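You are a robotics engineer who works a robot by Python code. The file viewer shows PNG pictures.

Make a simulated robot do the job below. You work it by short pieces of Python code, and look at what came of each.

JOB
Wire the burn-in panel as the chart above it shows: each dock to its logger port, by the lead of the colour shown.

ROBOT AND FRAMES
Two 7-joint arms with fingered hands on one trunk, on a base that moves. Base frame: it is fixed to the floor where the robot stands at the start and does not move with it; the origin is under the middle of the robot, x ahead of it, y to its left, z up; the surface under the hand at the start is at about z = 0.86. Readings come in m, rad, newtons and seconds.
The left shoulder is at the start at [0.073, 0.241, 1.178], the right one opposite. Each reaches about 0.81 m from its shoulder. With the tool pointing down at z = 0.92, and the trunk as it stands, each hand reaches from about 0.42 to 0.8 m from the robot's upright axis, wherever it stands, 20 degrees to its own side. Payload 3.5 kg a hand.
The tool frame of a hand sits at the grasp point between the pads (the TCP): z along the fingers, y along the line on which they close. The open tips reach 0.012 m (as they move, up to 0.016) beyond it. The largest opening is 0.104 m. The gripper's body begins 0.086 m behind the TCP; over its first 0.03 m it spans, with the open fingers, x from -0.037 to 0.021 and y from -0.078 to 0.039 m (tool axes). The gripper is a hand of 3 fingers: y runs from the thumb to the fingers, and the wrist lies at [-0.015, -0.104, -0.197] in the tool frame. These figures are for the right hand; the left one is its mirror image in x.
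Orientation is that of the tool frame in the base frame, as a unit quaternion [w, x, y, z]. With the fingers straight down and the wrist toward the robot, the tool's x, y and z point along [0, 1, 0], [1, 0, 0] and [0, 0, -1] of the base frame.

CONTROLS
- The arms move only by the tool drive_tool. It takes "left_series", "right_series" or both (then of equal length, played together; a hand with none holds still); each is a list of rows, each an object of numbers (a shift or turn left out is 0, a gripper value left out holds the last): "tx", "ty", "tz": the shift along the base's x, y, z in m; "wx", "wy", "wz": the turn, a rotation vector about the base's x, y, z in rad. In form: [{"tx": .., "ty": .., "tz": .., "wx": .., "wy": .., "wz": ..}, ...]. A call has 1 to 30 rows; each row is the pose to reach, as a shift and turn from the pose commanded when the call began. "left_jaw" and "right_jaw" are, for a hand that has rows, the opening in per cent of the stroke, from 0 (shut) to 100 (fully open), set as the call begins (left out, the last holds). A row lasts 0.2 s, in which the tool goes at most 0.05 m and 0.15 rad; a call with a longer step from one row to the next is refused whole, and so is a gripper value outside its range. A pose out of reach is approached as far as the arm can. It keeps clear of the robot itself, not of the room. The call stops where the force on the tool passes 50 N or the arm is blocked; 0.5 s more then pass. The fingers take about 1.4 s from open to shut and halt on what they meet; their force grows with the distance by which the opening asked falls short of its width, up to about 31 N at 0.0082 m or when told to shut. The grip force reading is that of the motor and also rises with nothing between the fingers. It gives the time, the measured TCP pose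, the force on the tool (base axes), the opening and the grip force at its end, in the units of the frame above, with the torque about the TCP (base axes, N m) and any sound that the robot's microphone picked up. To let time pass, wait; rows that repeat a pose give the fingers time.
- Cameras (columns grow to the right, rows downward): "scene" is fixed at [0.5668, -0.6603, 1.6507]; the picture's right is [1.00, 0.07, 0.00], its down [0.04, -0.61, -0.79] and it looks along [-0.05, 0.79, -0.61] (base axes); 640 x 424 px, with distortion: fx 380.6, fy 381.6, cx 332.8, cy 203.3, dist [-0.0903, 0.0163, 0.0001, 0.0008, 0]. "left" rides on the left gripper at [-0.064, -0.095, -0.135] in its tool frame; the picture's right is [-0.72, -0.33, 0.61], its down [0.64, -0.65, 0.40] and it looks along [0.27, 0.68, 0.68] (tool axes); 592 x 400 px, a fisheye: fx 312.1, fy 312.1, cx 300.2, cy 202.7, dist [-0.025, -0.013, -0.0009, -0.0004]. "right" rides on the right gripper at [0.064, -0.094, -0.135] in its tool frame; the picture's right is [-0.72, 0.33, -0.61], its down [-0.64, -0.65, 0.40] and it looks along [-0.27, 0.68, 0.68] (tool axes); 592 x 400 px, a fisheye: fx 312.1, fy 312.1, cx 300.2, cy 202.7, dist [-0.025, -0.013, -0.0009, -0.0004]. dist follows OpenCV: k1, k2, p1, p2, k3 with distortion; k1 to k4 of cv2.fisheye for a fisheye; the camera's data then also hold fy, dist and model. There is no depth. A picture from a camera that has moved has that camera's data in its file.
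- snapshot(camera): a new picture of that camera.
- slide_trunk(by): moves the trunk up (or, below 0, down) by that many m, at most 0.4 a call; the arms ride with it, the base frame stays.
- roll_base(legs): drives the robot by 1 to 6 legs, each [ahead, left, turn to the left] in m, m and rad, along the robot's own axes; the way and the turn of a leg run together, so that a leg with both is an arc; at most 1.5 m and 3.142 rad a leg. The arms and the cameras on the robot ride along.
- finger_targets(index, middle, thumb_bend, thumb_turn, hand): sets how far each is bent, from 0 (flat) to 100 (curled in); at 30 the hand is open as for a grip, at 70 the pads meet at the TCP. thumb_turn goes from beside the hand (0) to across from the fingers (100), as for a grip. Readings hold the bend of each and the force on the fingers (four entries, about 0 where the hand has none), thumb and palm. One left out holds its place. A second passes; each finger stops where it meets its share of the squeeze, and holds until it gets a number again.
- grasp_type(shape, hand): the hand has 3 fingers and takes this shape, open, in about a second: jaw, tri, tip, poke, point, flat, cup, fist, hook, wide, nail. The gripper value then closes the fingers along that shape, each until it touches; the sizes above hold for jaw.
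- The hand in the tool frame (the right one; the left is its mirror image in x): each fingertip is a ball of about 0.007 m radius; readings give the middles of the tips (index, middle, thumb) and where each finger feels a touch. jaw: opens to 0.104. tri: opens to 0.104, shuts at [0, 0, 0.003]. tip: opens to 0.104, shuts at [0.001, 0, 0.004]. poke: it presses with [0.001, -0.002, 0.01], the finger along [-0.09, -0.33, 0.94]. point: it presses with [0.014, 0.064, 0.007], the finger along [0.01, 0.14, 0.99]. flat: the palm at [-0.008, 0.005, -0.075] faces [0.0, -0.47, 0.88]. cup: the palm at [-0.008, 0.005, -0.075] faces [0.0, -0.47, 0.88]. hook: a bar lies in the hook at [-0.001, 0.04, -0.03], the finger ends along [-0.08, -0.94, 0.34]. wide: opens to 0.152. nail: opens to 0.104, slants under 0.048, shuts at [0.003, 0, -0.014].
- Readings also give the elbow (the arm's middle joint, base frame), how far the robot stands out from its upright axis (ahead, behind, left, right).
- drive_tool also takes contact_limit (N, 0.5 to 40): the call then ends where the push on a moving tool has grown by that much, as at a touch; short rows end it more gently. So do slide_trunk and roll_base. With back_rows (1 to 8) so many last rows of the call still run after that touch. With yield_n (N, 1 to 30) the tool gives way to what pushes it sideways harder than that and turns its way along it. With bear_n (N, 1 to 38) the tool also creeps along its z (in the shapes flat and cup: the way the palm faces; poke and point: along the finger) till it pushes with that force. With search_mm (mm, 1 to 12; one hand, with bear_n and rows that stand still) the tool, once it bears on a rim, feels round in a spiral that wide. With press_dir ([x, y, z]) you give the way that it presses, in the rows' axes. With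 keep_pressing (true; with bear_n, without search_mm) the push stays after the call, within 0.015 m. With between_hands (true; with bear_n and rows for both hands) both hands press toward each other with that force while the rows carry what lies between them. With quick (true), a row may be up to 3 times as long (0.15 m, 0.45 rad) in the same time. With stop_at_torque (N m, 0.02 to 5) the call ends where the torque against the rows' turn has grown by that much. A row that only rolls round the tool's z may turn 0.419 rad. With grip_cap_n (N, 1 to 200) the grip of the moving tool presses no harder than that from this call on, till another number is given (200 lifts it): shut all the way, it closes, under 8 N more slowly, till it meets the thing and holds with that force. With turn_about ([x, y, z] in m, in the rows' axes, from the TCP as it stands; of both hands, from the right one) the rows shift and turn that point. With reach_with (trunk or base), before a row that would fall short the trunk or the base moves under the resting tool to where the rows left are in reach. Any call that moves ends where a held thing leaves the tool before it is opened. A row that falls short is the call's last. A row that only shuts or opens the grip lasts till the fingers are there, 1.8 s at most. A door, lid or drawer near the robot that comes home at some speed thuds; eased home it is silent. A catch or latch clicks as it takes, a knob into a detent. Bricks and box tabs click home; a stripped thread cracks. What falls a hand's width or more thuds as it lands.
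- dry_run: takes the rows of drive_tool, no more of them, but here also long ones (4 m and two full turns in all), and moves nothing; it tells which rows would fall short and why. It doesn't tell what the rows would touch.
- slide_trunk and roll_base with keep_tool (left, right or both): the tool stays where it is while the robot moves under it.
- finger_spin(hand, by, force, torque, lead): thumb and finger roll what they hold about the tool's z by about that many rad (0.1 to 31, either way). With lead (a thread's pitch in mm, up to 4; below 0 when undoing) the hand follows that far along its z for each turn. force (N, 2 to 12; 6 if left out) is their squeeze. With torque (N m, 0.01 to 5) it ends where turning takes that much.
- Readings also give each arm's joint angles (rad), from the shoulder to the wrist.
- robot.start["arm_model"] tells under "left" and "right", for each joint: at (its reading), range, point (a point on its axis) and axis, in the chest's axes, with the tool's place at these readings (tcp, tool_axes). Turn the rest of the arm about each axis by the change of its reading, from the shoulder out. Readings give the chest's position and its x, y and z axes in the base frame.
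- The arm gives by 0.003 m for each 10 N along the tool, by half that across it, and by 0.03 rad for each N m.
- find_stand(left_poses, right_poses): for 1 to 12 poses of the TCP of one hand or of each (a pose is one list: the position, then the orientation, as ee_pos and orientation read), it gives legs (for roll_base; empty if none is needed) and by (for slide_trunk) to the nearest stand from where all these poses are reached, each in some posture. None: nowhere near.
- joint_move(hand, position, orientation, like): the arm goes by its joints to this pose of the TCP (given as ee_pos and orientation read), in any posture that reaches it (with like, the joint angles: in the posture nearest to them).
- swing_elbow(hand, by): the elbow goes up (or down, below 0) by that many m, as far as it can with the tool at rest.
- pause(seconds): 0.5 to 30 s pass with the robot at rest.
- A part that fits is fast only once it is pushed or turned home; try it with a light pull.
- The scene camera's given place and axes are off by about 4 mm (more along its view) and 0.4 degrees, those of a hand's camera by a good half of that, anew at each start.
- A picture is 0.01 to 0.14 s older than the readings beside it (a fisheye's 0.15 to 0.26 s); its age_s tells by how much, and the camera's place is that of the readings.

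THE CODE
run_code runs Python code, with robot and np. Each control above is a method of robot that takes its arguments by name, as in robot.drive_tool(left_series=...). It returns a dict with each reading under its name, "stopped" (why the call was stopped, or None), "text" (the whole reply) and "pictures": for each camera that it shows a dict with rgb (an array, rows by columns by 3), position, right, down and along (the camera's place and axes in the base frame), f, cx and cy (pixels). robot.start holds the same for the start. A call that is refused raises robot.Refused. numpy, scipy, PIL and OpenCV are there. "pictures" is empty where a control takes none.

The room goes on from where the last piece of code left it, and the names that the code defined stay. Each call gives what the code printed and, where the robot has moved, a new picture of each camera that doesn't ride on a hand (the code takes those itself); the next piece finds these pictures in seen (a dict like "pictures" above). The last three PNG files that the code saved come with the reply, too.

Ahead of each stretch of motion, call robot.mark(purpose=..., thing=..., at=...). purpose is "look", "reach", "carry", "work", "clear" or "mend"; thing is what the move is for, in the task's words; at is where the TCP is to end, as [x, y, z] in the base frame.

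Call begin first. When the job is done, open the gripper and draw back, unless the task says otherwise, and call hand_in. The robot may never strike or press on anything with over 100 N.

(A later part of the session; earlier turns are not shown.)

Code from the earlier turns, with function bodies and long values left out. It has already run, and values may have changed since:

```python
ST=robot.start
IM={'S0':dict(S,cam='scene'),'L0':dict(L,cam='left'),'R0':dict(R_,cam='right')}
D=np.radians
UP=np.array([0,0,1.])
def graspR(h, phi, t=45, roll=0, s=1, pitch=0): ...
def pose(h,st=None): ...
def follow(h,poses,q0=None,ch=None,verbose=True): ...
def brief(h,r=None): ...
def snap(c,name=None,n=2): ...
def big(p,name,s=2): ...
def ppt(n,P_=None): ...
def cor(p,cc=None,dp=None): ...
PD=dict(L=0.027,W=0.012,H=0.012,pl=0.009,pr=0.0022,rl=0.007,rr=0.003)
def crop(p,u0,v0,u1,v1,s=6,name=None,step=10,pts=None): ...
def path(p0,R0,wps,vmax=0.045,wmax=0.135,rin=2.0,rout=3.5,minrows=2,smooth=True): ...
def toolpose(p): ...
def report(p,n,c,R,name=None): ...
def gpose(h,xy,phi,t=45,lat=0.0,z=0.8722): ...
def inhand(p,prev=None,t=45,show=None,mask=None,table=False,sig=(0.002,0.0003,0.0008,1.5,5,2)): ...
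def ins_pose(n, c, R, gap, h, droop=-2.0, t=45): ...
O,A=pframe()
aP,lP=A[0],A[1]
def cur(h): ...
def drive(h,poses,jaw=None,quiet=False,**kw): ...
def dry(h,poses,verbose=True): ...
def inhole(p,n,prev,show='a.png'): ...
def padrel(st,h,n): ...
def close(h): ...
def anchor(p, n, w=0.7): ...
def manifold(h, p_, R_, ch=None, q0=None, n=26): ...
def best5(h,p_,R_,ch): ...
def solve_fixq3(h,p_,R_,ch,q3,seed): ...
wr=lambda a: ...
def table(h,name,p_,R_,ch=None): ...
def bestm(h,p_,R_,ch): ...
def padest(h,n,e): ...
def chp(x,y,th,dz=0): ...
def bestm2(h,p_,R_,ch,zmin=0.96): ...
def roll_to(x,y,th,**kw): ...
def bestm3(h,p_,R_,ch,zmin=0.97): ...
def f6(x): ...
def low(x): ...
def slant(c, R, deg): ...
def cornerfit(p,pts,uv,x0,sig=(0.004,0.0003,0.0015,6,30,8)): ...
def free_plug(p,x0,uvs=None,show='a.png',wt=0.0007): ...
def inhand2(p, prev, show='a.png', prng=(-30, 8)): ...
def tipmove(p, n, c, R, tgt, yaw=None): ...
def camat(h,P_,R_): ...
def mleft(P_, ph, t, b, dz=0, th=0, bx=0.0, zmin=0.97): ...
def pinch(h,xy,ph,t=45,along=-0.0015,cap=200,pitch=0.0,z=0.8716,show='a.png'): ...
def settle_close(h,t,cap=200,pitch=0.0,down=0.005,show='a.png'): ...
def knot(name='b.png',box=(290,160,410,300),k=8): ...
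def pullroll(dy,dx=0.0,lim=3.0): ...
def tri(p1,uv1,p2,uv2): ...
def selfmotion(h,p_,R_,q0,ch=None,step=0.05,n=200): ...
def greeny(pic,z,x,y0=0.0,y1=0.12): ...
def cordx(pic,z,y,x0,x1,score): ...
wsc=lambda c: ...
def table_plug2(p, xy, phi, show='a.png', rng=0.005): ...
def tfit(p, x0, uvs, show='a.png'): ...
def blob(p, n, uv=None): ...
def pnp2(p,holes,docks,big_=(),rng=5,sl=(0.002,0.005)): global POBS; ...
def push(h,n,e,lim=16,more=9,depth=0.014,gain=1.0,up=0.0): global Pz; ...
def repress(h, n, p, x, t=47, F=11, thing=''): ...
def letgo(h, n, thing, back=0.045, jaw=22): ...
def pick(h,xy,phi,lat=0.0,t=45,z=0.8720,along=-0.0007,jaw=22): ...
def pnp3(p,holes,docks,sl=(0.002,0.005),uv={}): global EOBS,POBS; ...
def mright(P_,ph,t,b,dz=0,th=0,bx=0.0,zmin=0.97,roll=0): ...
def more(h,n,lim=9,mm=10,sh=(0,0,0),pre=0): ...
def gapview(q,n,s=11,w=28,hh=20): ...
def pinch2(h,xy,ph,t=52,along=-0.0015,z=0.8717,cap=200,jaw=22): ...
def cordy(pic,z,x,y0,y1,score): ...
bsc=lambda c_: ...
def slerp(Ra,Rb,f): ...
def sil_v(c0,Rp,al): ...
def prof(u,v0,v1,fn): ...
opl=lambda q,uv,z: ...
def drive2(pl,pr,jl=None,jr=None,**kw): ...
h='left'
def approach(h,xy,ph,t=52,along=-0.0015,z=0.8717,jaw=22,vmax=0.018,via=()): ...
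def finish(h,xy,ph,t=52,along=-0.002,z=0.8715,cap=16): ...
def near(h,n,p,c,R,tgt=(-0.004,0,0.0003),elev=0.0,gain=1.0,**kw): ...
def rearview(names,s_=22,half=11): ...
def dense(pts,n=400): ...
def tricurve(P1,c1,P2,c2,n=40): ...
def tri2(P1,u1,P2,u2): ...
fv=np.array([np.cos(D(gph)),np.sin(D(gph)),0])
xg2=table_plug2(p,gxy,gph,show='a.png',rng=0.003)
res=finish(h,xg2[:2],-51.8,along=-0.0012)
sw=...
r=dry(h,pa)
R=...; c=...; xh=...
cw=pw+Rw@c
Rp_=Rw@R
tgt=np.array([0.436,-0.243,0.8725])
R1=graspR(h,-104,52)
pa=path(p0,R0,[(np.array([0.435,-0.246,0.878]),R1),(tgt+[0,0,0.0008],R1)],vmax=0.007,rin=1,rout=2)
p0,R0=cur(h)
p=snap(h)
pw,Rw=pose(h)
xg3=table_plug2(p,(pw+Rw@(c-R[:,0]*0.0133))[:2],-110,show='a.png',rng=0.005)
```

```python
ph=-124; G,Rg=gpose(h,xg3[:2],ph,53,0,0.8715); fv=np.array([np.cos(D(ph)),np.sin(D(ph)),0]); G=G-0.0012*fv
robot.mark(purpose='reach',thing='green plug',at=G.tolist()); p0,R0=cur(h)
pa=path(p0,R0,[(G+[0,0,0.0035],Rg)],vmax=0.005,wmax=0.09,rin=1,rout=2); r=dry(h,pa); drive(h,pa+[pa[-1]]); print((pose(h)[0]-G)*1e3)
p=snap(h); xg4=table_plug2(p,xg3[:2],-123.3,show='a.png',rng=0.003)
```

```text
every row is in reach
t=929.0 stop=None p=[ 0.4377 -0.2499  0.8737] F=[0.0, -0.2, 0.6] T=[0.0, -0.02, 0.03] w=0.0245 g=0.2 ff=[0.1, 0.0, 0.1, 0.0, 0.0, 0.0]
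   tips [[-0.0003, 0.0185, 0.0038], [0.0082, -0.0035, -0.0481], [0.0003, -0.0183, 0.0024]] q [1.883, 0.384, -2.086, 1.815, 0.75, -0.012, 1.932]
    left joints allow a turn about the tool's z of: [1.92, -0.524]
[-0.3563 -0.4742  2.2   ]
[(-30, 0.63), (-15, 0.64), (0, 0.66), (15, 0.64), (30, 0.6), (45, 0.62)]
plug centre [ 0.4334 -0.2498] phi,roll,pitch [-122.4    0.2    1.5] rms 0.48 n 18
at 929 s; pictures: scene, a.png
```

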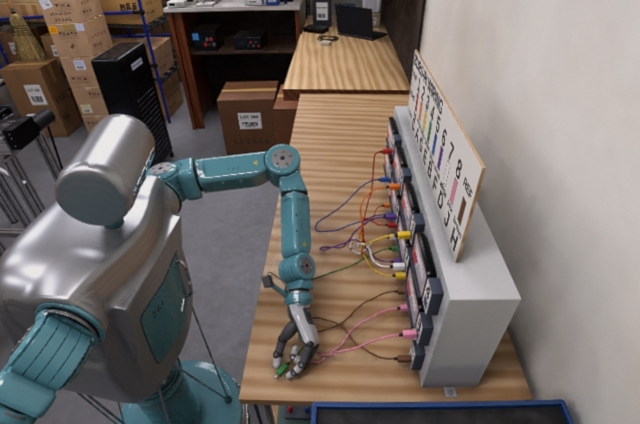

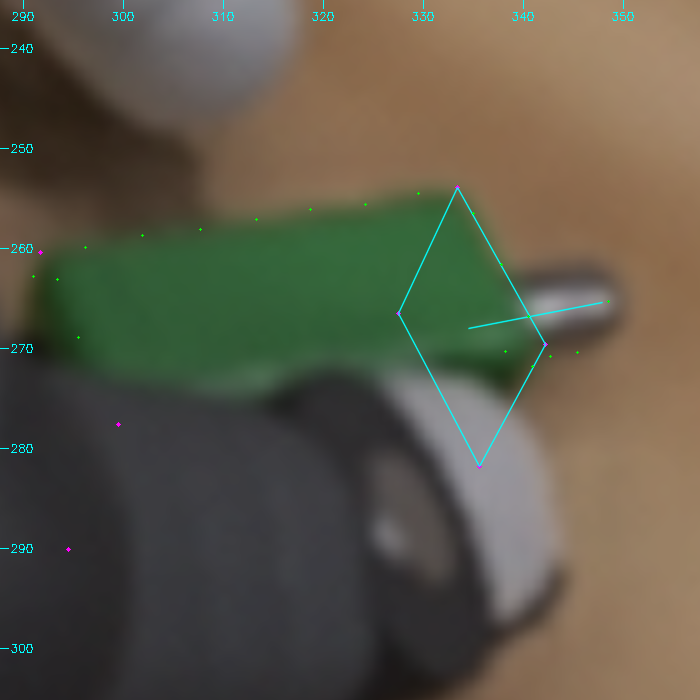

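```python
res=finish(h,xg4[:2],-124,t=53,along=-0.0012,z=0.8718)
if res: c,R,xh=res
```

```text
off mm [1.  0.1 1.4] [0.0, 0.0, 0.1, 0.0, 0.0, 0.0] [-1.0, -0.2, 0.2]
off mm [-1.  -0.8  0.1] [0.0, 0.0, 0.0, 0.0, 0.0, 0.0]
t=932.8 stop=None p=[ 0.4351 -0.2482  0.8719] F=[-0.1, -0.1, 1.1] T=[0.03, 0.03, 0.01] w=0.0094 g=15.4 ff=[15.6, 0.1, 0.1, 0.0, 15.5, 0.0]
   tips [[-0.0018, 0.0093, 0.0037], [0.0077, -0.0028, -0.057], [0.0002, -0.0112, 0.0027]] q [1.874, 0.394, -2.08, 1.827, 0.745, -0.023, 1.927]
    left_mean force: [-0.07, 0.15, 0.77] | left_touch: [[-0.0013, 0.0061, 0.0028], -, [-0.0002, -0.0066, 0.0031]] | right_mean force: [0.05, -0.11, 0.04] | left joints allow a turn about the tool's z of: [2.094, -0.524]
in hand: mm [11.74 -0.02 -2.56] deg [ 1.5  8.  -2.6] sd [0.25 0.33 0.39] [0.9 1.1 1.7] rms 0.88 n 19 tip(a,l,up) [23.4 -0.2 -7.1]
at 933 s; pictures: scene, a.png
```

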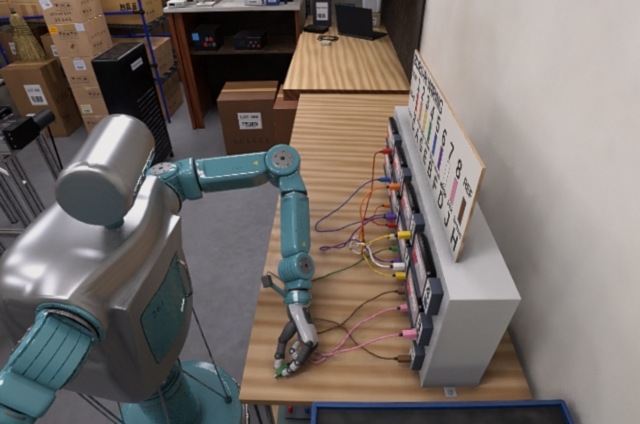

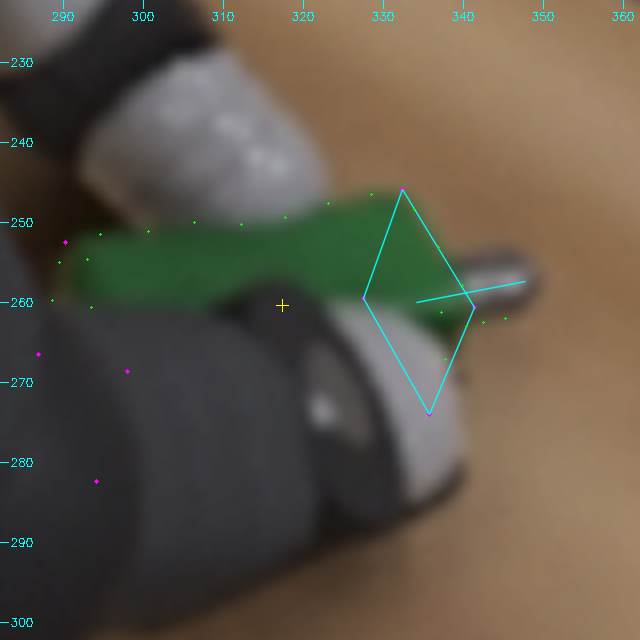

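```python
p0,R0=cur(h); R1=graspR(h,-100,53); P1=np.array([0.505,-0.24,0.985])
pa=path(p0,R0,[(p0+[0.003,0.003,0.025],slerp(R0,R1,0.15)),(np.array([0.46,-0.243,0.945]),slerp(R0,R1,0.6)),(P1,R1)],vmax=0.016,wmax=0.08); print(len(pa)); r=dry(h,pa); print(mleft(P1,-100,53,-0.33))
if 'every row' in r['text']:
    robot.mark(purpose='carry',thing='green plug',at=P1.tolist()); drive(h,pa); print(ST['left_elbow'])
    p=snap(h); c,R,xh,_=inhand2(p,xh); s=snap('scene',n=3); crop(s,260,230,420,390,s=6,name='c.png')
```

```text
13
every row is in reach
0.38 [ 1.3   1.03 -1.    2.13 -1.75  0.75 -1.96] el [ 0.26 -0.16  1.03]
t=936.1 stop=None p=[ 0.5061 -0.2404  0.9841] F=[0.1, -0.1, 0.0] T=[0.0, -0.01, 0.02] w=0.0099 g=16.0 ff=[14.8, 0.0, 0.0, 0.0, 14.8, 0.1]
   tips [[-0.0009, 0.0113, 0.0037], [0.0075, -0.0021, -0.0596], [-0.0014, -0.0112, 0.0022]] q [1.958, 0.482, -1.784, 1.95, 0.787, -0.539, 2.169]
    left_touch: [[-0.0007, 0.0069, 0.0039], -, [-0.0004, -0.0059, 0.0017]] | left joints allow a turn about the tool's z of: [6.283, -2.618]
[0.3665, 0.2103, 1.1367]
coarse 0.70 [ 2.  8. -3.]
in hand: mm [12.05 -0.29 -3.16] deg [ 0.1  5.7 -1.7] sd [0.18 0.25 0.31] [0.9 1.1 1.5] rms 1.04 n 20 tip(a,l,up) [23.8 -0.1 -6.7]
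at 936 s; pictures: scene, a.png, c.png
```

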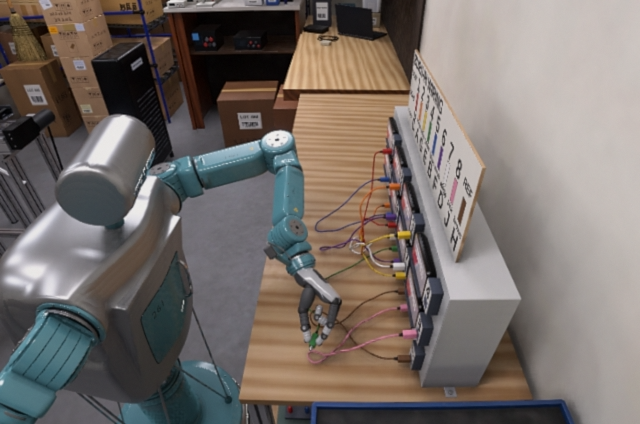

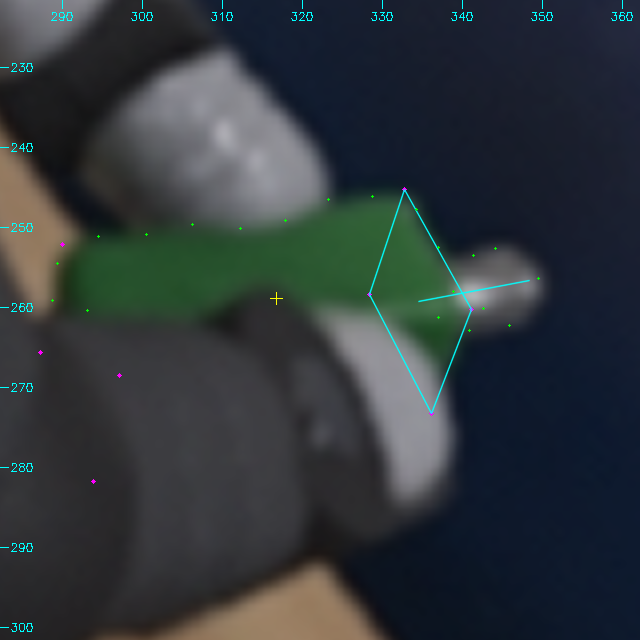

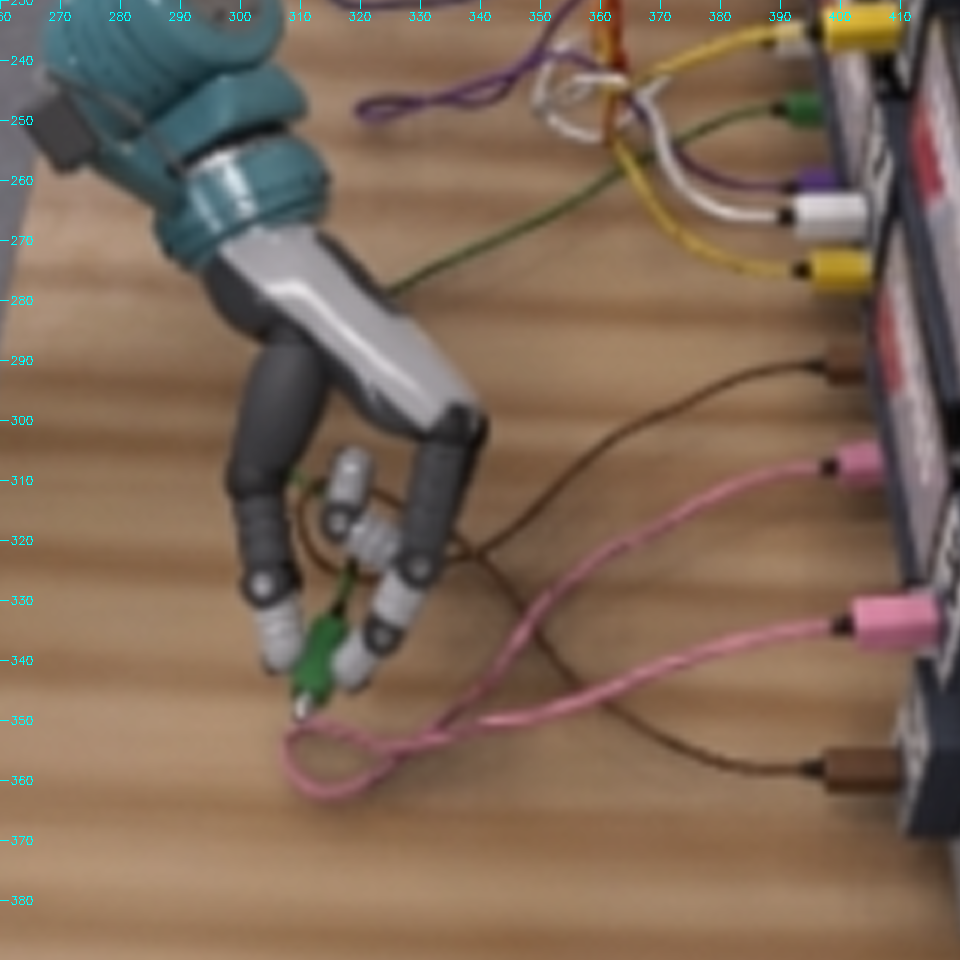

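```python
robot.mark(purpose='carry',thing='green plug',at=pose(h)[0].tolist())
r=roll_to(0.002,-0.34,0,keep_tool='left'); brief(h); print(ST['left_elbow'],ST['right_elbow'])
p=snap(h); c,R,xh,_=inhand2(p,xh)
n='4'; Pi,Ri=ins_pose(n,c,R,0.014,h,droop=-7); p0,R0=cur(h); print(Pi)
via=[(np.array([0.575,-0.237,1.045]),slerp(R0,Ri,0.22)),(np.array([0.635,-0.229,1.092]),slerp(R0,Ri,0.7))]
pa=path(p0,R0,via+[(Pi-0.012*aP+[0,0,0.003],Ri),(Pi,Ri)],vmax=0.018,wmax=0.12); print(len(pa)); follow(h,pa); r=dry(h,pa+[ins_pose(n,c,R,-0.014,h,droop=-7)])
```

```text
base [0.003, -0.3198, -0.003] None L [0.5061, -0.2429, 0.9839] R [0.3692, -0.7868, 1.0089] []
t=940.2 stop=None p=[ 0.5061 -0.2429  0.9839] F=[0.0, -0.5, -0.5] T=[-0.01, 0.01, 0.01] w=0.0101 g=15.8 ff=[14.8, 0.1, 0.0, 0.0, 14.9, 0.0]
   tips [[-0.001, 0.0099, 0.0026], [0.0075, -0.0021, -0.0596], [-0.0017, -0.0124, 0.0021]] q [2.342, 0.939, -2.264, 2.14, 1.25, -0.157, 1.648]
    left_touch: [[-0.0006, 0.0061, 0.0032], -, [-0.0027, -0.0073, 0.003]] | cut short: leg 1
[0.279, 0.1518, 1.1857] [-0.0035, -0.8213, 0.9961]
coarse 0.72 [ 0. -0. -2.]
in hand: mm [11.85 -0.07 -2.84] deg [ 2.2  1.  -0.6] sd [0.19 0.24 0.33] [1.  1.5 1.5] rms 1.06 n 20 tip(a,l,up) [24.2 -0.2 -4. ]
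[ 0.6728 -0.2242  1.1   ]
21
  max err 0.0000 min margin 0.11 end q [ 2.24  0.   -1.79  1.09  1.19 -1.88  2.71] elbow [ 0.378 -0.105  1.223]
every row is in reach
at 940 s; pictures: scene, a.png
```

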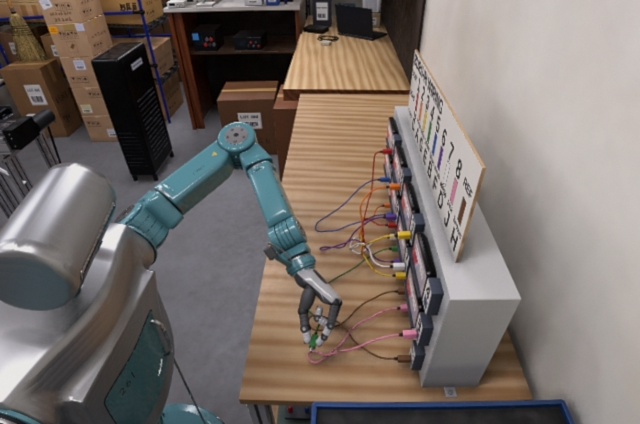

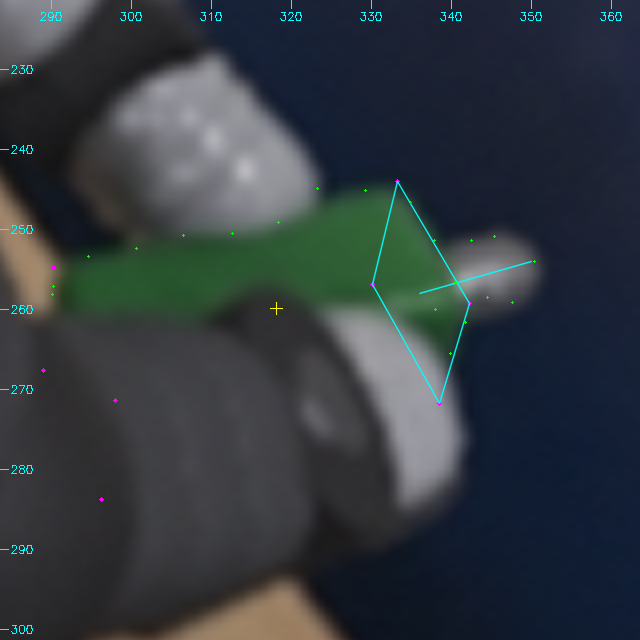

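```python
robot.mark(purpose='carry',thing='green plug',at=Pi.tolist())
pa=path(p0,R0,via,vmax=0.018,wmax=0.12); drive(h,pa,jaw=0,grip_cap_n=21); print(ST['left_elbow'])
p=snap(h); c,R,xh,_=inhand2(p,xh); s=snap('scene',n=3); crop(s,280,230,440,380,s=6,name='c.png'); big(p,'b.png')
```

```text
t=944.0 stop=None p=[ 0.6355 -0.2299  1.0914] F=[-0.3, -0.6, -0.5] T=[0.02, 0.0, 0.01] w=0.0097 g=20.8 ff=[20.0, 0.0, 0.1, 0.0, 19.9, 0.0]
   tips [[-0.001, 0.0099, 0.0026], [0.0075, -0.0021, -0.0596], [0.0002, -0.0109, 0.0024]] q [2.431, 0.365, -1.927, 1.747, 1.216, -1.431, 2.721]
    left_touch: [[-0.0015, 0.0058, 0.0032], -, [0.0005, -0.0075, 0.0011]] | left joints allow a turn about the tool's z of: [6.283, -0.698]
[0.3418, 0.0051, 1.2661]
coarse 0.64 [-2.  4. -1.]
in hand: mm [11.65 -0.25 -3.42] deg [-4.8  4.   0.3] sd [0.16 0.23 0.32] [1.  1.3 1.6] rms 0.94 n 20 tip(a,l,up) [22.7 -2.6 -6.2]
at 945 s; pictures: scene, a.png, c.png, b.png
```

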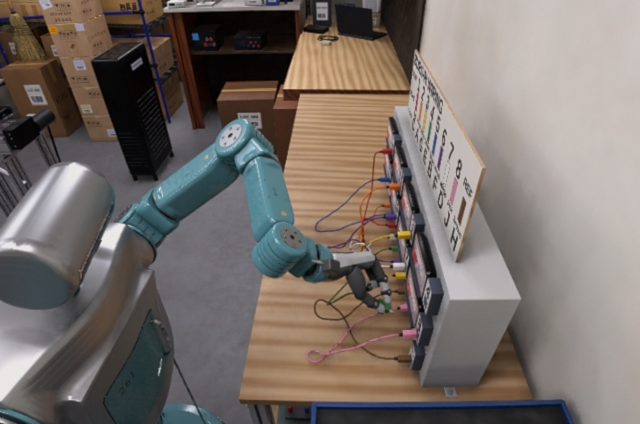

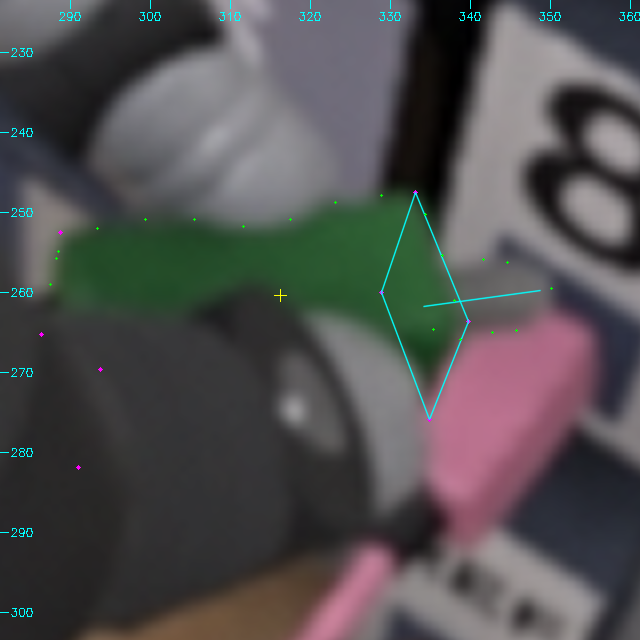

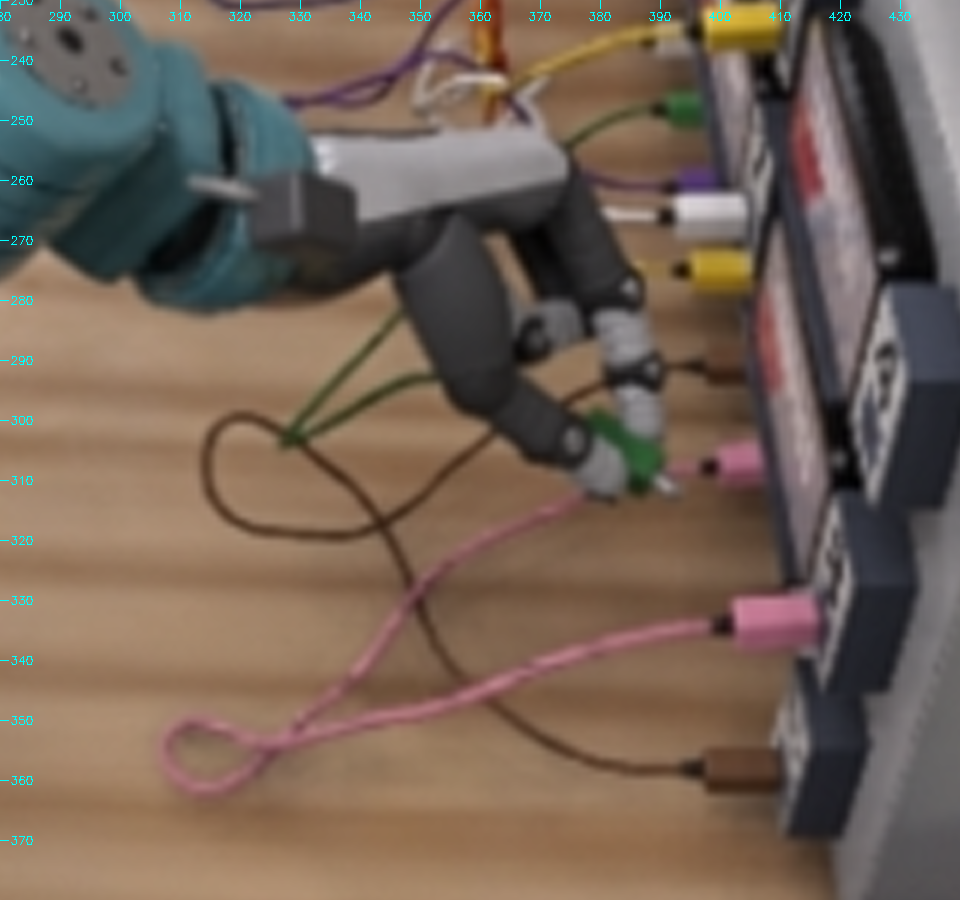

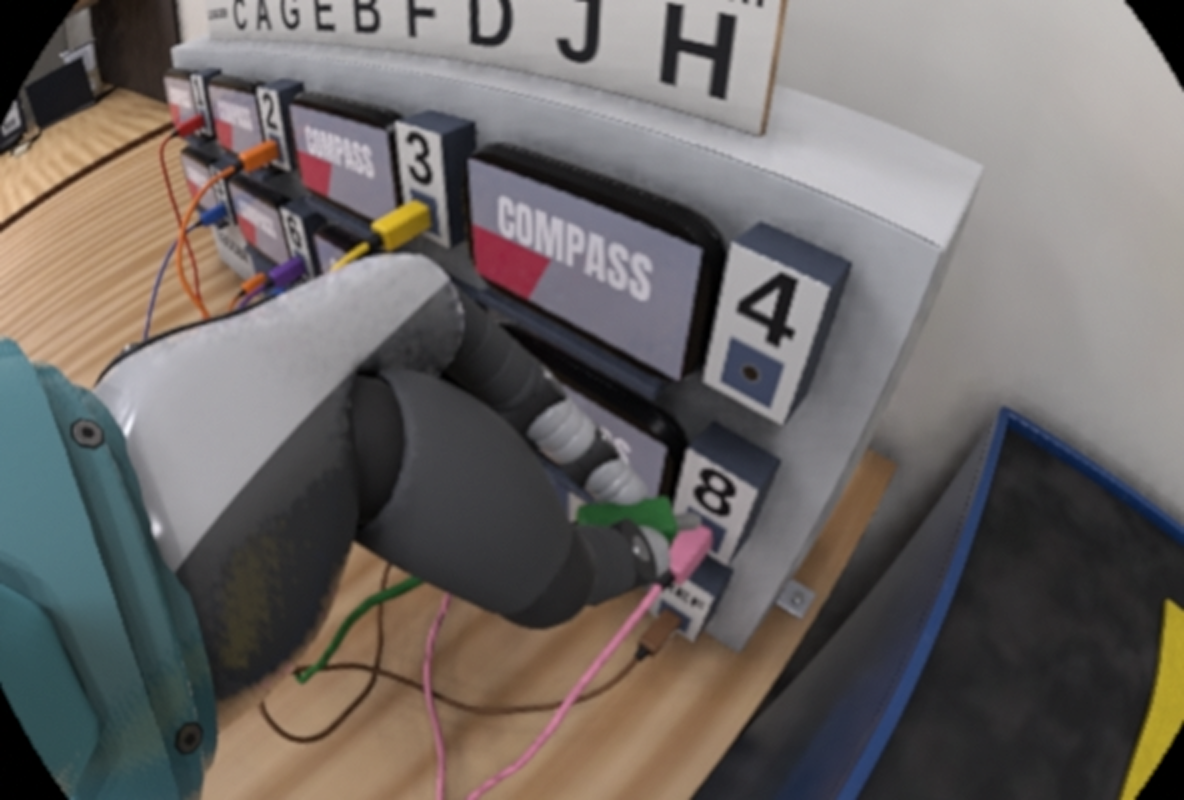

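```python
Pi,Ri=ins_pose(n,c,R,0.013,h,droop=-4); p0,R0=cur(h)
pa=path(p0,R0,[(Pi-0.012*aP+[0,0,0.002],slerp(R0,Ri,0.8)),(Pi,Ri)],vmax=0.012,wmax=0.11); r=dry(h,pa+[ins_pose(n,c,R,-0.014,h,droop=-4)])
if 'every row' in r['text']:
    drive(h,pa); p=snap(h,n=3); c,R,xh,_=inhand2(p,xh,show='b.png'); pnp3(p,[],['4','8']); e,a,tp,tR=report(p,n,c,R,'a.png'); big(p,'c.png')
```

```text
every row is in reach
t=947.6 stop=None p=[ 0.6746 -0.2245  1.1008] F=[0.0, 0.4, -0.6] T=[0.01, 0.01, -0.03] w=0.009 g=21.3 ff=[19.4, 0.0, 0.0, 0.0, 19.3, 0.0]
   tips [[-0.001, 0.0099, 0.0026], [0.0075, -0.0021, -0.0596], [0.0002, -0.0109, 0.0024]] q [2.281, -0.073, -1.918, 1.037, 1.262, -1.864, 2.885]
    left_touch: [[-0.0011, 0.0064, 0.0028], -, [-0.0007, -0.0071, 0.0026]] | left joints allow a turn about the tool's z of: [2.618, -0.349]
coarse 0.70 [-5. -2.  0.]
in hand: mm [12.22 -0.33 -3.45] deg [-4.4 -4.6 -0.4] sd [0.14 0.24 0.33] [1.1 1.6 1.6] rms 1.06 n 20 tip(a,l,up) [24.1 -2.5 -3.1]
pnp L403 [] edges 37 rms 0.51 slack [ 0.6  0.5  0.8  1.   0.2 -0.3]
tip - socket (a,l,up) mm [-11.05  -0.08   1.68] yaw,elev deg [0.4 4.7] | vision tool - reading mm [ 0.6 -0.3 -1.5]
at 950 s; pictures: scene, b.png, a.png, c.png
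```

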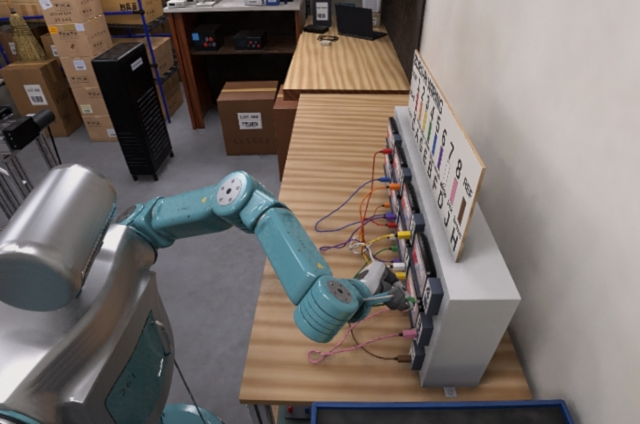

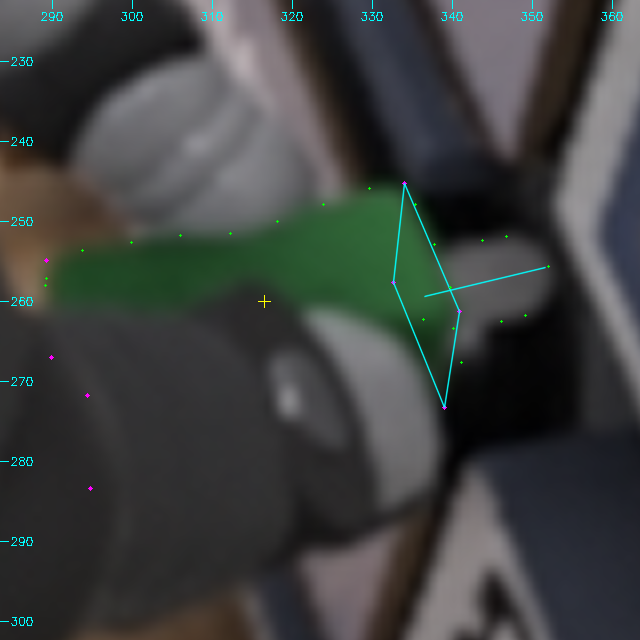

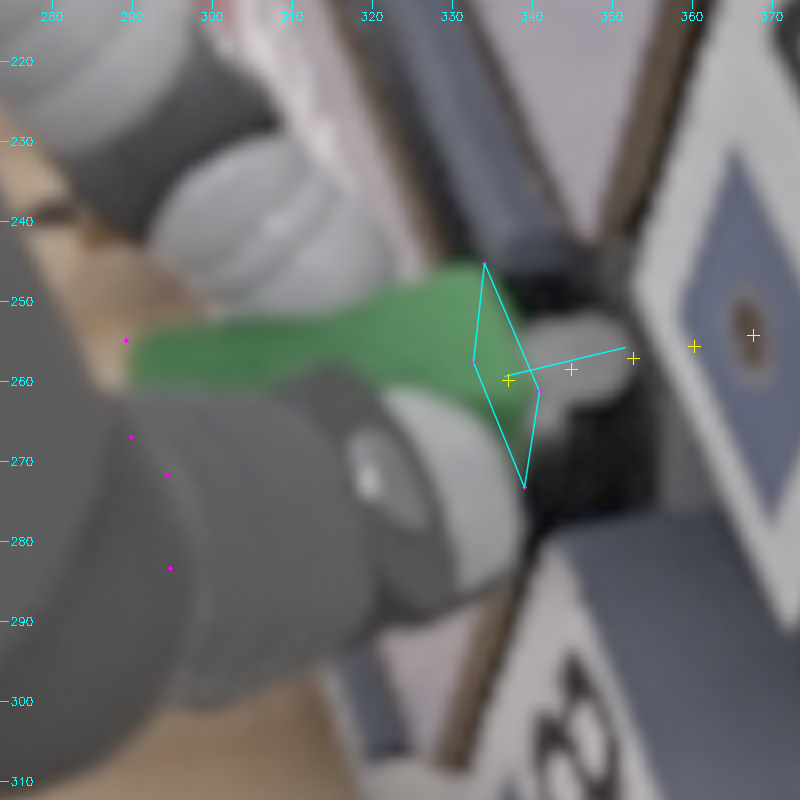

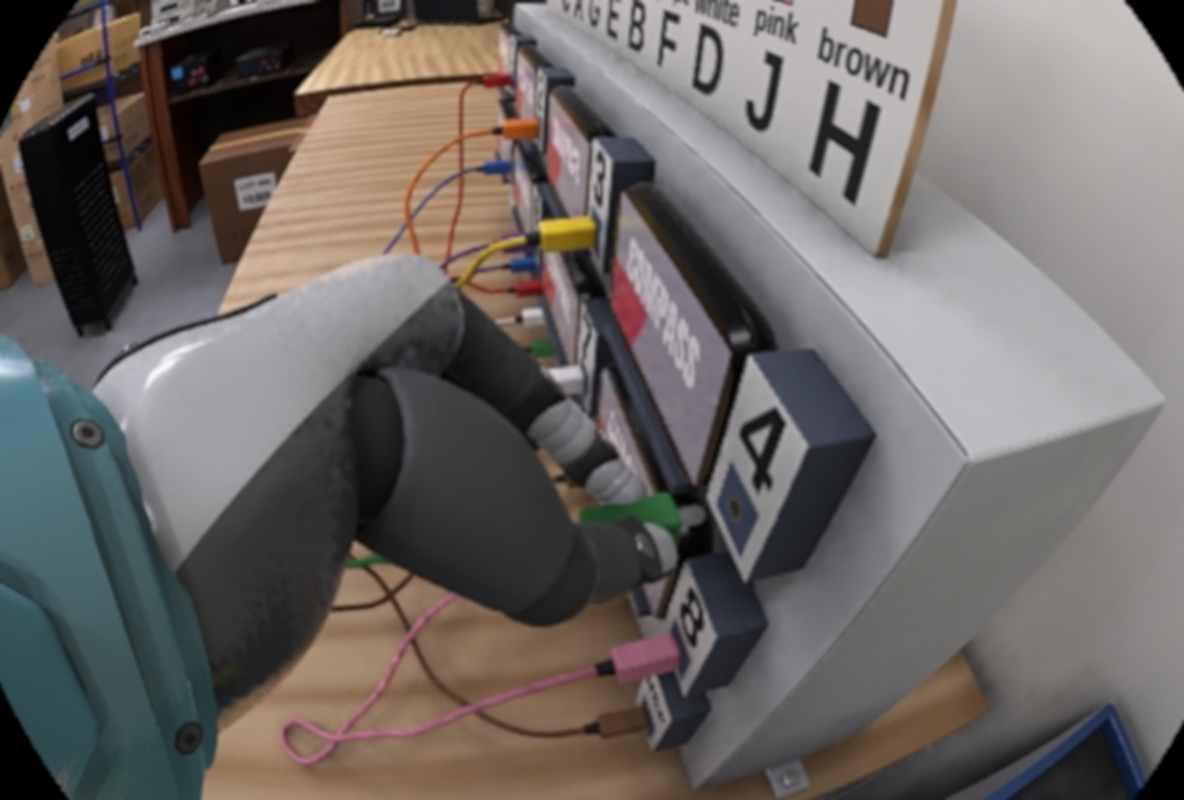

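```python
robot.mark(purpose='work',thing='green plug into dock 4',at=(pose(h)[0]+aP*0.021).tolist())
p=near(h,n,p,c,R,tgt=(-0.005,0,0.0003),gain=0.9,jaw=0,grip_cap_n=24)
c,R,xh,_=inhand(p,xh,show='b.png',sig=(0.001,0.0003,0.0006,1.5,4,2)); pnp3(p,[],['4','8']); e,a,tp,tR=report(p,n,c,R,'a.png')
```

```text
every row is in reach
t=952.4 stop=None p=[ 0.6824 -0.2239  1.1004] F=[-0.8, 0.3, -0.3] T=[-0.01, 0.02, -0.01] w=0.0081 g=23.9 ff=[22.2, 0.0, 0.1, 0.0, 22.1, 0.0]
   tips [[-0.0009, 0.0091, 0.0037], [0.0075, -0.0021, -0.0596], [0.0002, -0.0109, 0.0024]] q [2.199, -0.091, -1.773, 0.908, 1.129, -1.925, 2.731]
    left_touch: [[-0.0018, 0.0059, 0.0032], -, [-0.0008, -0.0062, 0.0033]] | left joints allow a turn about the tool's z of: [2.618, -0.349]
in hand: mm [11.83 -0.22 -2.67] deg [-3.7 -8.2 -1.7] sd [0.12 0.24 0.33] [0.9 1.3 1.6] rms 1.12 n 21 tip(a,l,up) [24.2 -2.2 -1.3]
pnp L404 [] edges 36 rms 0.53 slack [ 0.8 -0.1  0.3  0.6  0.1  0.1]
tip - socket (a,l,up) mm [-4.86  0.47  2.45] yaw,elev deg [0.8 4.2] | vision tool - reading mm [-0.9 -0.1 -0.4]
at 954 s; pictures: scene, b.png, a.png
```

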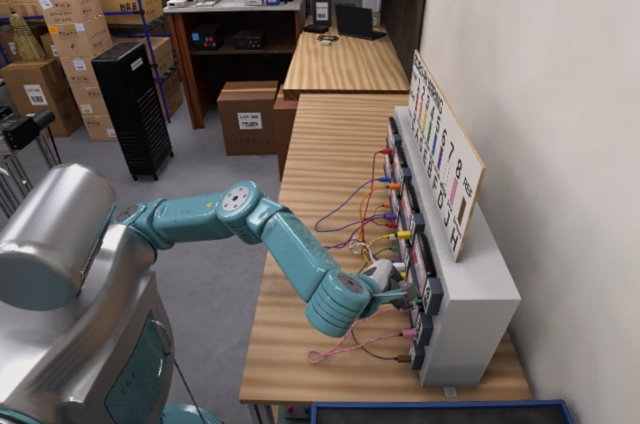

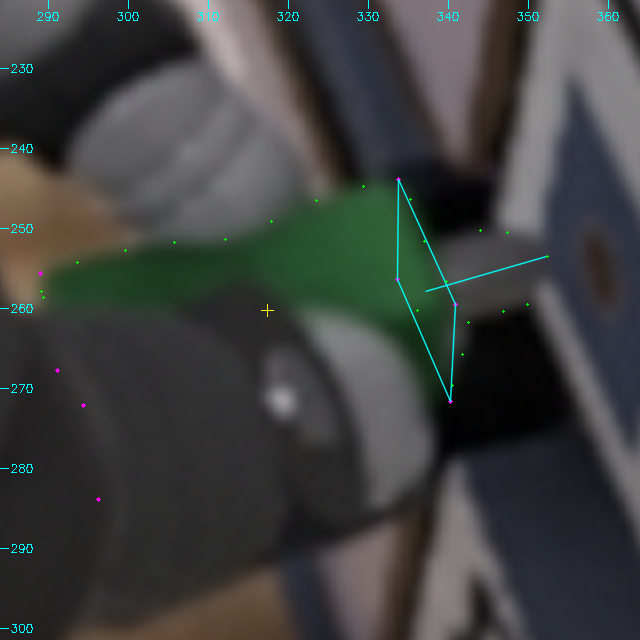

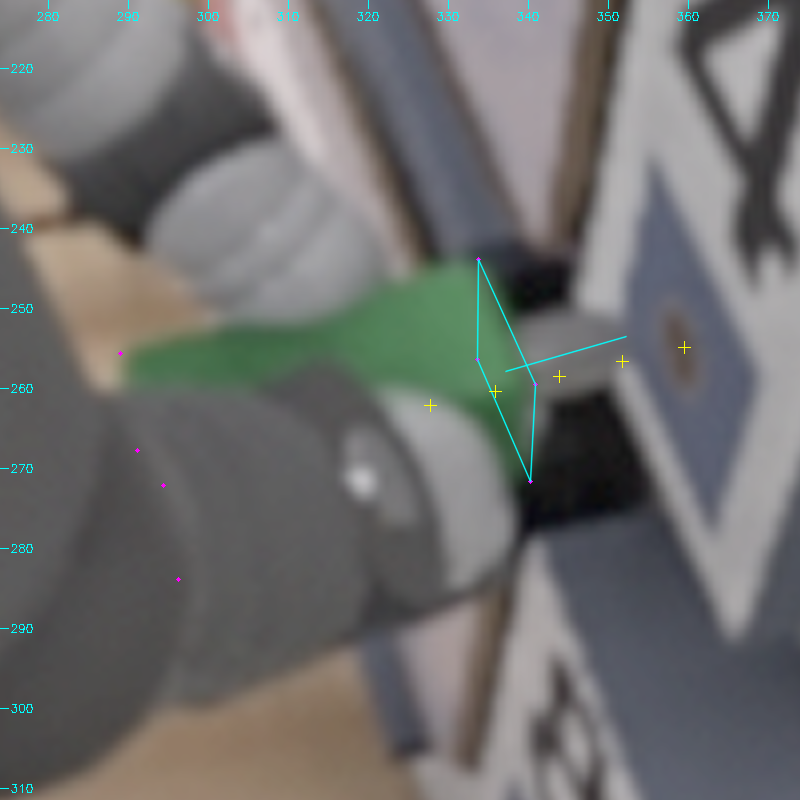

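```python
p=near(h,n,p,c,R,tgt=(-0.004,0,-0.0002),gain=0.9)
c,R,xh,_=inhand(p,xh,show=None,sig=(0.001,0.0003,0.0006,1.5,4,2)); pnp3(p,[],['4','8']); e,a,tp,tR=report(p,n,c,R,'b.png')
if np.hypot(e[1],e[2])<0.0014:
    ok,d=push(h,n,e,lim=8,gain=0.8,up=-0.0002)
    p=snap(h); pnp3(p,[],['4','8']); c,R,xh,a,gap=inhole(p,n,xh)
```

```text
every row is in reach
t=958.7 stop=None p=[ 0.6819 -0.2241  1.0992] F=[-0.3, -0.8, 0.4] T=[0.0, 0.0, -0.01] w=0.0081 g=24.1 ff=[22.1, 0.1, 0.0, 0.1, 21.8, 0.0]
   tips [[-0.0009, 0.0091, 0.0037], [0.0075, -0.0021, -0.0596], [-0.0014, -0.0112, 0.0014]] q [2.169, -0.119, -1.719, 0.81, 1.096, -1.937, 2.618]
    left_touch: [[-0.0009, 0.0073, 0.0028], -, [-0.0003, -0.0053, 0.0037]] | left joints allow a turn about the tool's z of: [2.443, -0.349]
in hand: mm [12.54 -0.29 -3.19] deg [ -2.3 -15.2  -2.4] sd [0.1  0.25 0.33] [0.9 1.3 1.7] rms 1.03 n 20 tip(a,l,up) [24.7 -1.4  1.3]
pnp L405 [] edges 37 rms 0.61 slack [ 0.1 -0.3  0.5 -1.   1.  -0.8]
tip - socket (a,l,up) mm [-2.45  0.64  2.2 ] yaw,elev deg [1.3 7.1] | vision tool - reading mm [ 1.4 -0.1 -0.3]
at 961 s; pictures: scene, b.png
```

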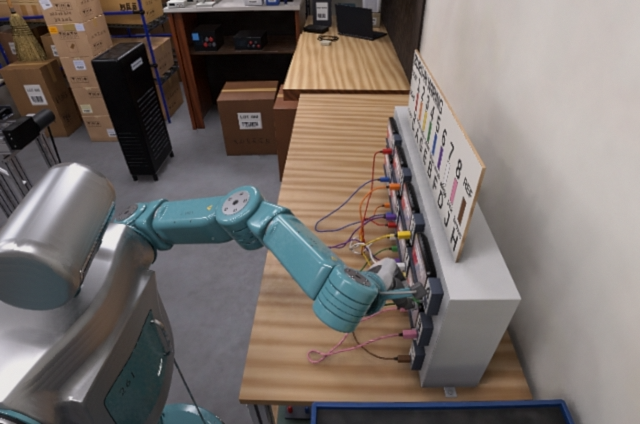

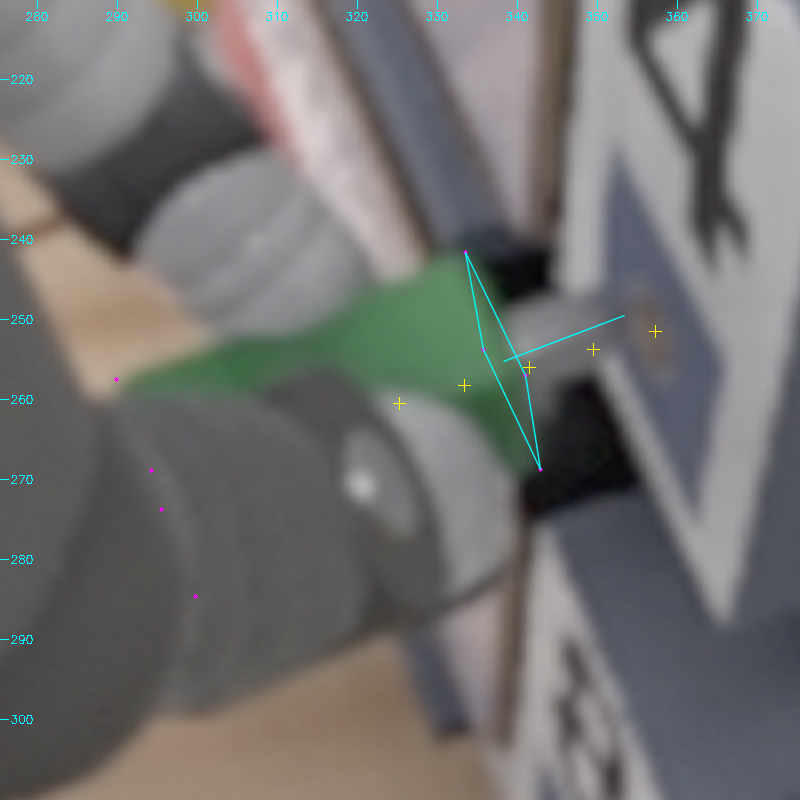

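```python
import time
pref=p; tp,tR=toolpose(cor(pref)); t_ref=958.9; x_ref=xh.copy()
q=dict(robot.snapshot(camera=h)['pictures'][h],cam=h); t1=time.time(); q['st']=dict(ST); q['name']='Lq1'; IM['Lq1']=q
x0=xh.copy(); x0[4]-=D(2.5)
c,R,xh,_=inhand(q,x0,show=None,sig=(0.0006,0.0003,0.0005,1.0,4,2))
e=A@(tp+tR@(c+R[:,0]*PD['pl'])-ppt(n)); a=A@tR@R[:,0]; dt=min(time.time()-t1,2.3)+1.4
print('e',(e*1e3).round(2),'elev',np.degrees(a[2]).round(1),'dt',dt)
lead=0.00036*dt; p0,R0=cur(h); m0=pose(h)[0]; cx=-0.8*e[1]*lP-(e[2]+lead)*UP; gap=-e[0]; Pz=m0+gap*aP+cx
rise=np.clip(0.0225*np.sin(a[2]+D(1.0)*dt),0,0.0045)
pa=[(p0+cx*0.7,R0),(p0+cx,R0)]+[(p0+cx+aP*0.002*i+UP*rise*np.clip((0.002*i-gap-0.002)/0.005,0,1),R0) for i in range(1,int(np.ceil((gap+0.010)/0.002))+1)]
r=drive(h,pa,contact_limit=7); print('depth,l,up',((pose(h)[0]-Pz)@A.T*1e3).round(1),'rise',rise,'pad',*padrel(ST,h,n))
p=snap(h); pnp3(p,[],['4','8']); c,R,xh,a,gap=inhole(p,n,xh)
```

```text
in hand: mm [11.8  -0.34 -3.47] deg [ -2.6 -12.4  -2.7] sd [0.11 0.23 0.3 ] [0.7 1.1 1.6] rms 1.14 n 21 tip(a,l,up) [24.2 -1.6 -0.2]
e [-3.21  0.4   0.78] elev 4.4 dt 1.67348256111145
t=966.7 stop=stopped in row 9 (left hand): the force on the tool changed by as much as was asked; the commanded pose now lies on the row's line, as far along as the tool got p=[ 0.689  -0.2228  1.1004] F=[-4.0, -0.9, -1.2] T=[0.01, 0.01, 0.02] w=0.008 g=24.4 ff=[22.8, 0.1, 0.0, 0.0, 22.5, 0.0]
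   tips [[-0.0003, 0.0115, 0.0037], [0.0075, -0.0021, -0.0596], [0.0012, -0.0105, 0.0019]] q [2.161, -0.155, -1.723, 0.714, 1.08, -1.911, 2.564]
    left_touch: [[-0.0004, 0.0069, 0.0027], -, [0.0013, -0.0054, 0.003]] | left joints allow a turn about the tool's z of: [2.443, -0.175] | stopped in row 9 (left hand): the force on the tool changed by as much as was asked; the commanded pose now lies on the row's line, as far along as the tool got
depth,l,up [4.  1.2 2.6] rise 0.002363052219196546 pad [-20.2   2.3   3.3] [-4.  -0.7 -1.2]
pnp L407 [] edges 35 rms 0.59 slack [ 0.2  0.1  0.1 -1.2 -1.2 -0.5]
in hole: gap 6.3 mm, at mouth [0.3 0.2] yaw,elev [0.4 1.6] in hand [12.3 -0.4 -3.3] [ -3.4 -10.   -0.5] rms 1.06
at 967 s; pictures: scene, a.png
```

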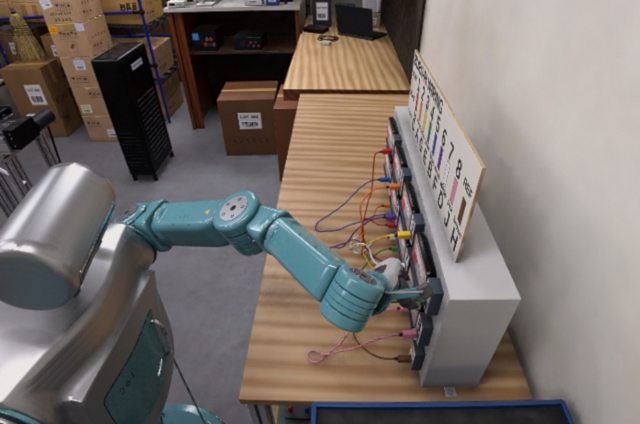

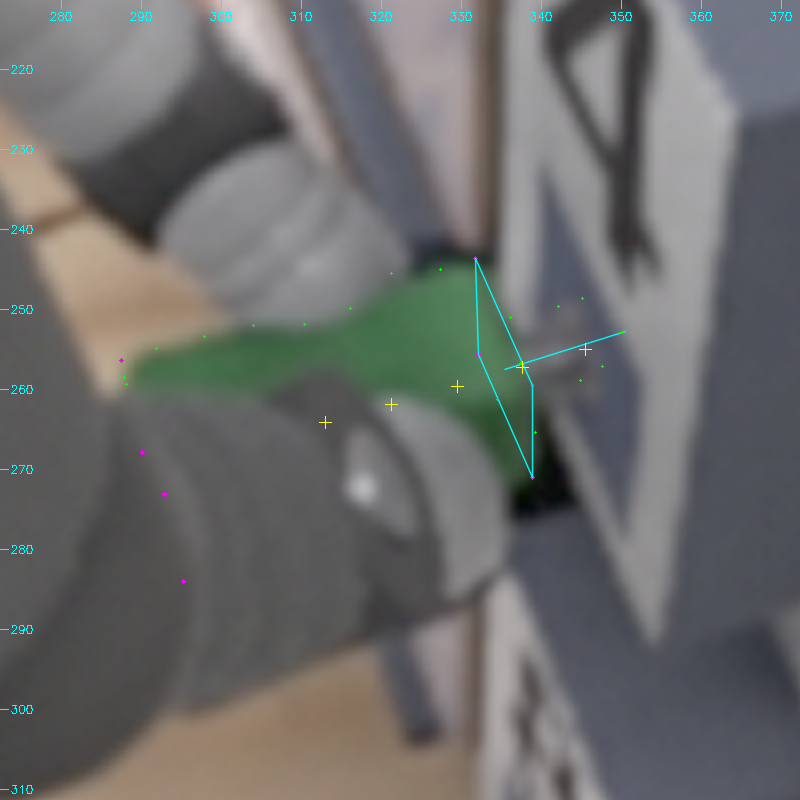

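```python
ok,d=more(h,n,lim=14,mm=17,sh=(0,-0.0006,0),pre=0)
p=snap(h); pnp3(p,[],['4','8']); c,R,xh,a,gap=inhole(p,n,xh)
```

```text
t=969.4 stop=stopped in row 11 (left hand): the force on the tool changed by as much as was asked; the commanded pose now lies on the row's line, as far along as the tool got p=[ 0.698  -0.2245  1.1013] F=[-6.3, 2.2, -1.1] T=[-0.04, 0.0, 0.06] w=0.0077 g=23.4 ff=[23.5, 0.1, 0.0, 0.0, 22.2, 0.1]
   tips [[-0.0003, 0.0115, 0.0037], [0.0075, -0.0021, -0.0596], [0.0027, -0.0101, 0.0019]] q [2.15, -0.208, -1.726, 0.593, 1.061, -1.88, 2.505]
    left_touch: [[-0.0002, 0.0071, 0.0035], -, [0.0039, -0.0049, 0.0014]] | left joints allow a turn about the tool's z of: [2.443, 0.0] | heard: snap | stopped in row 11 (left hand): the force on the tool changed by as much as was asked; the commanded pose now lies on the row's line, as far along as the tool got
depth,l,up mm [12.8 -1.   3.5] pad [-12.2   0.3   3.7] [-6.2  2.6 -1.1] SNAP
F [-6.2  2.6 -1.1] M at mouth [-0.057 -0.053  0.024]
pnp L408 [] edges 32 rms 0.57 slack [ 1.1  0.1  0.6  1.8  0.8 -0.6]
in hole: gap -0.7 mm, at mouth [0.  0.1] yaw,elev [ 0.7 -2.1] in hand [12.7 -0.3 -3.3] [-3.2 -6.3 -1.9] rms 1.02
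at 969 s; pictures: scene, a.png
```

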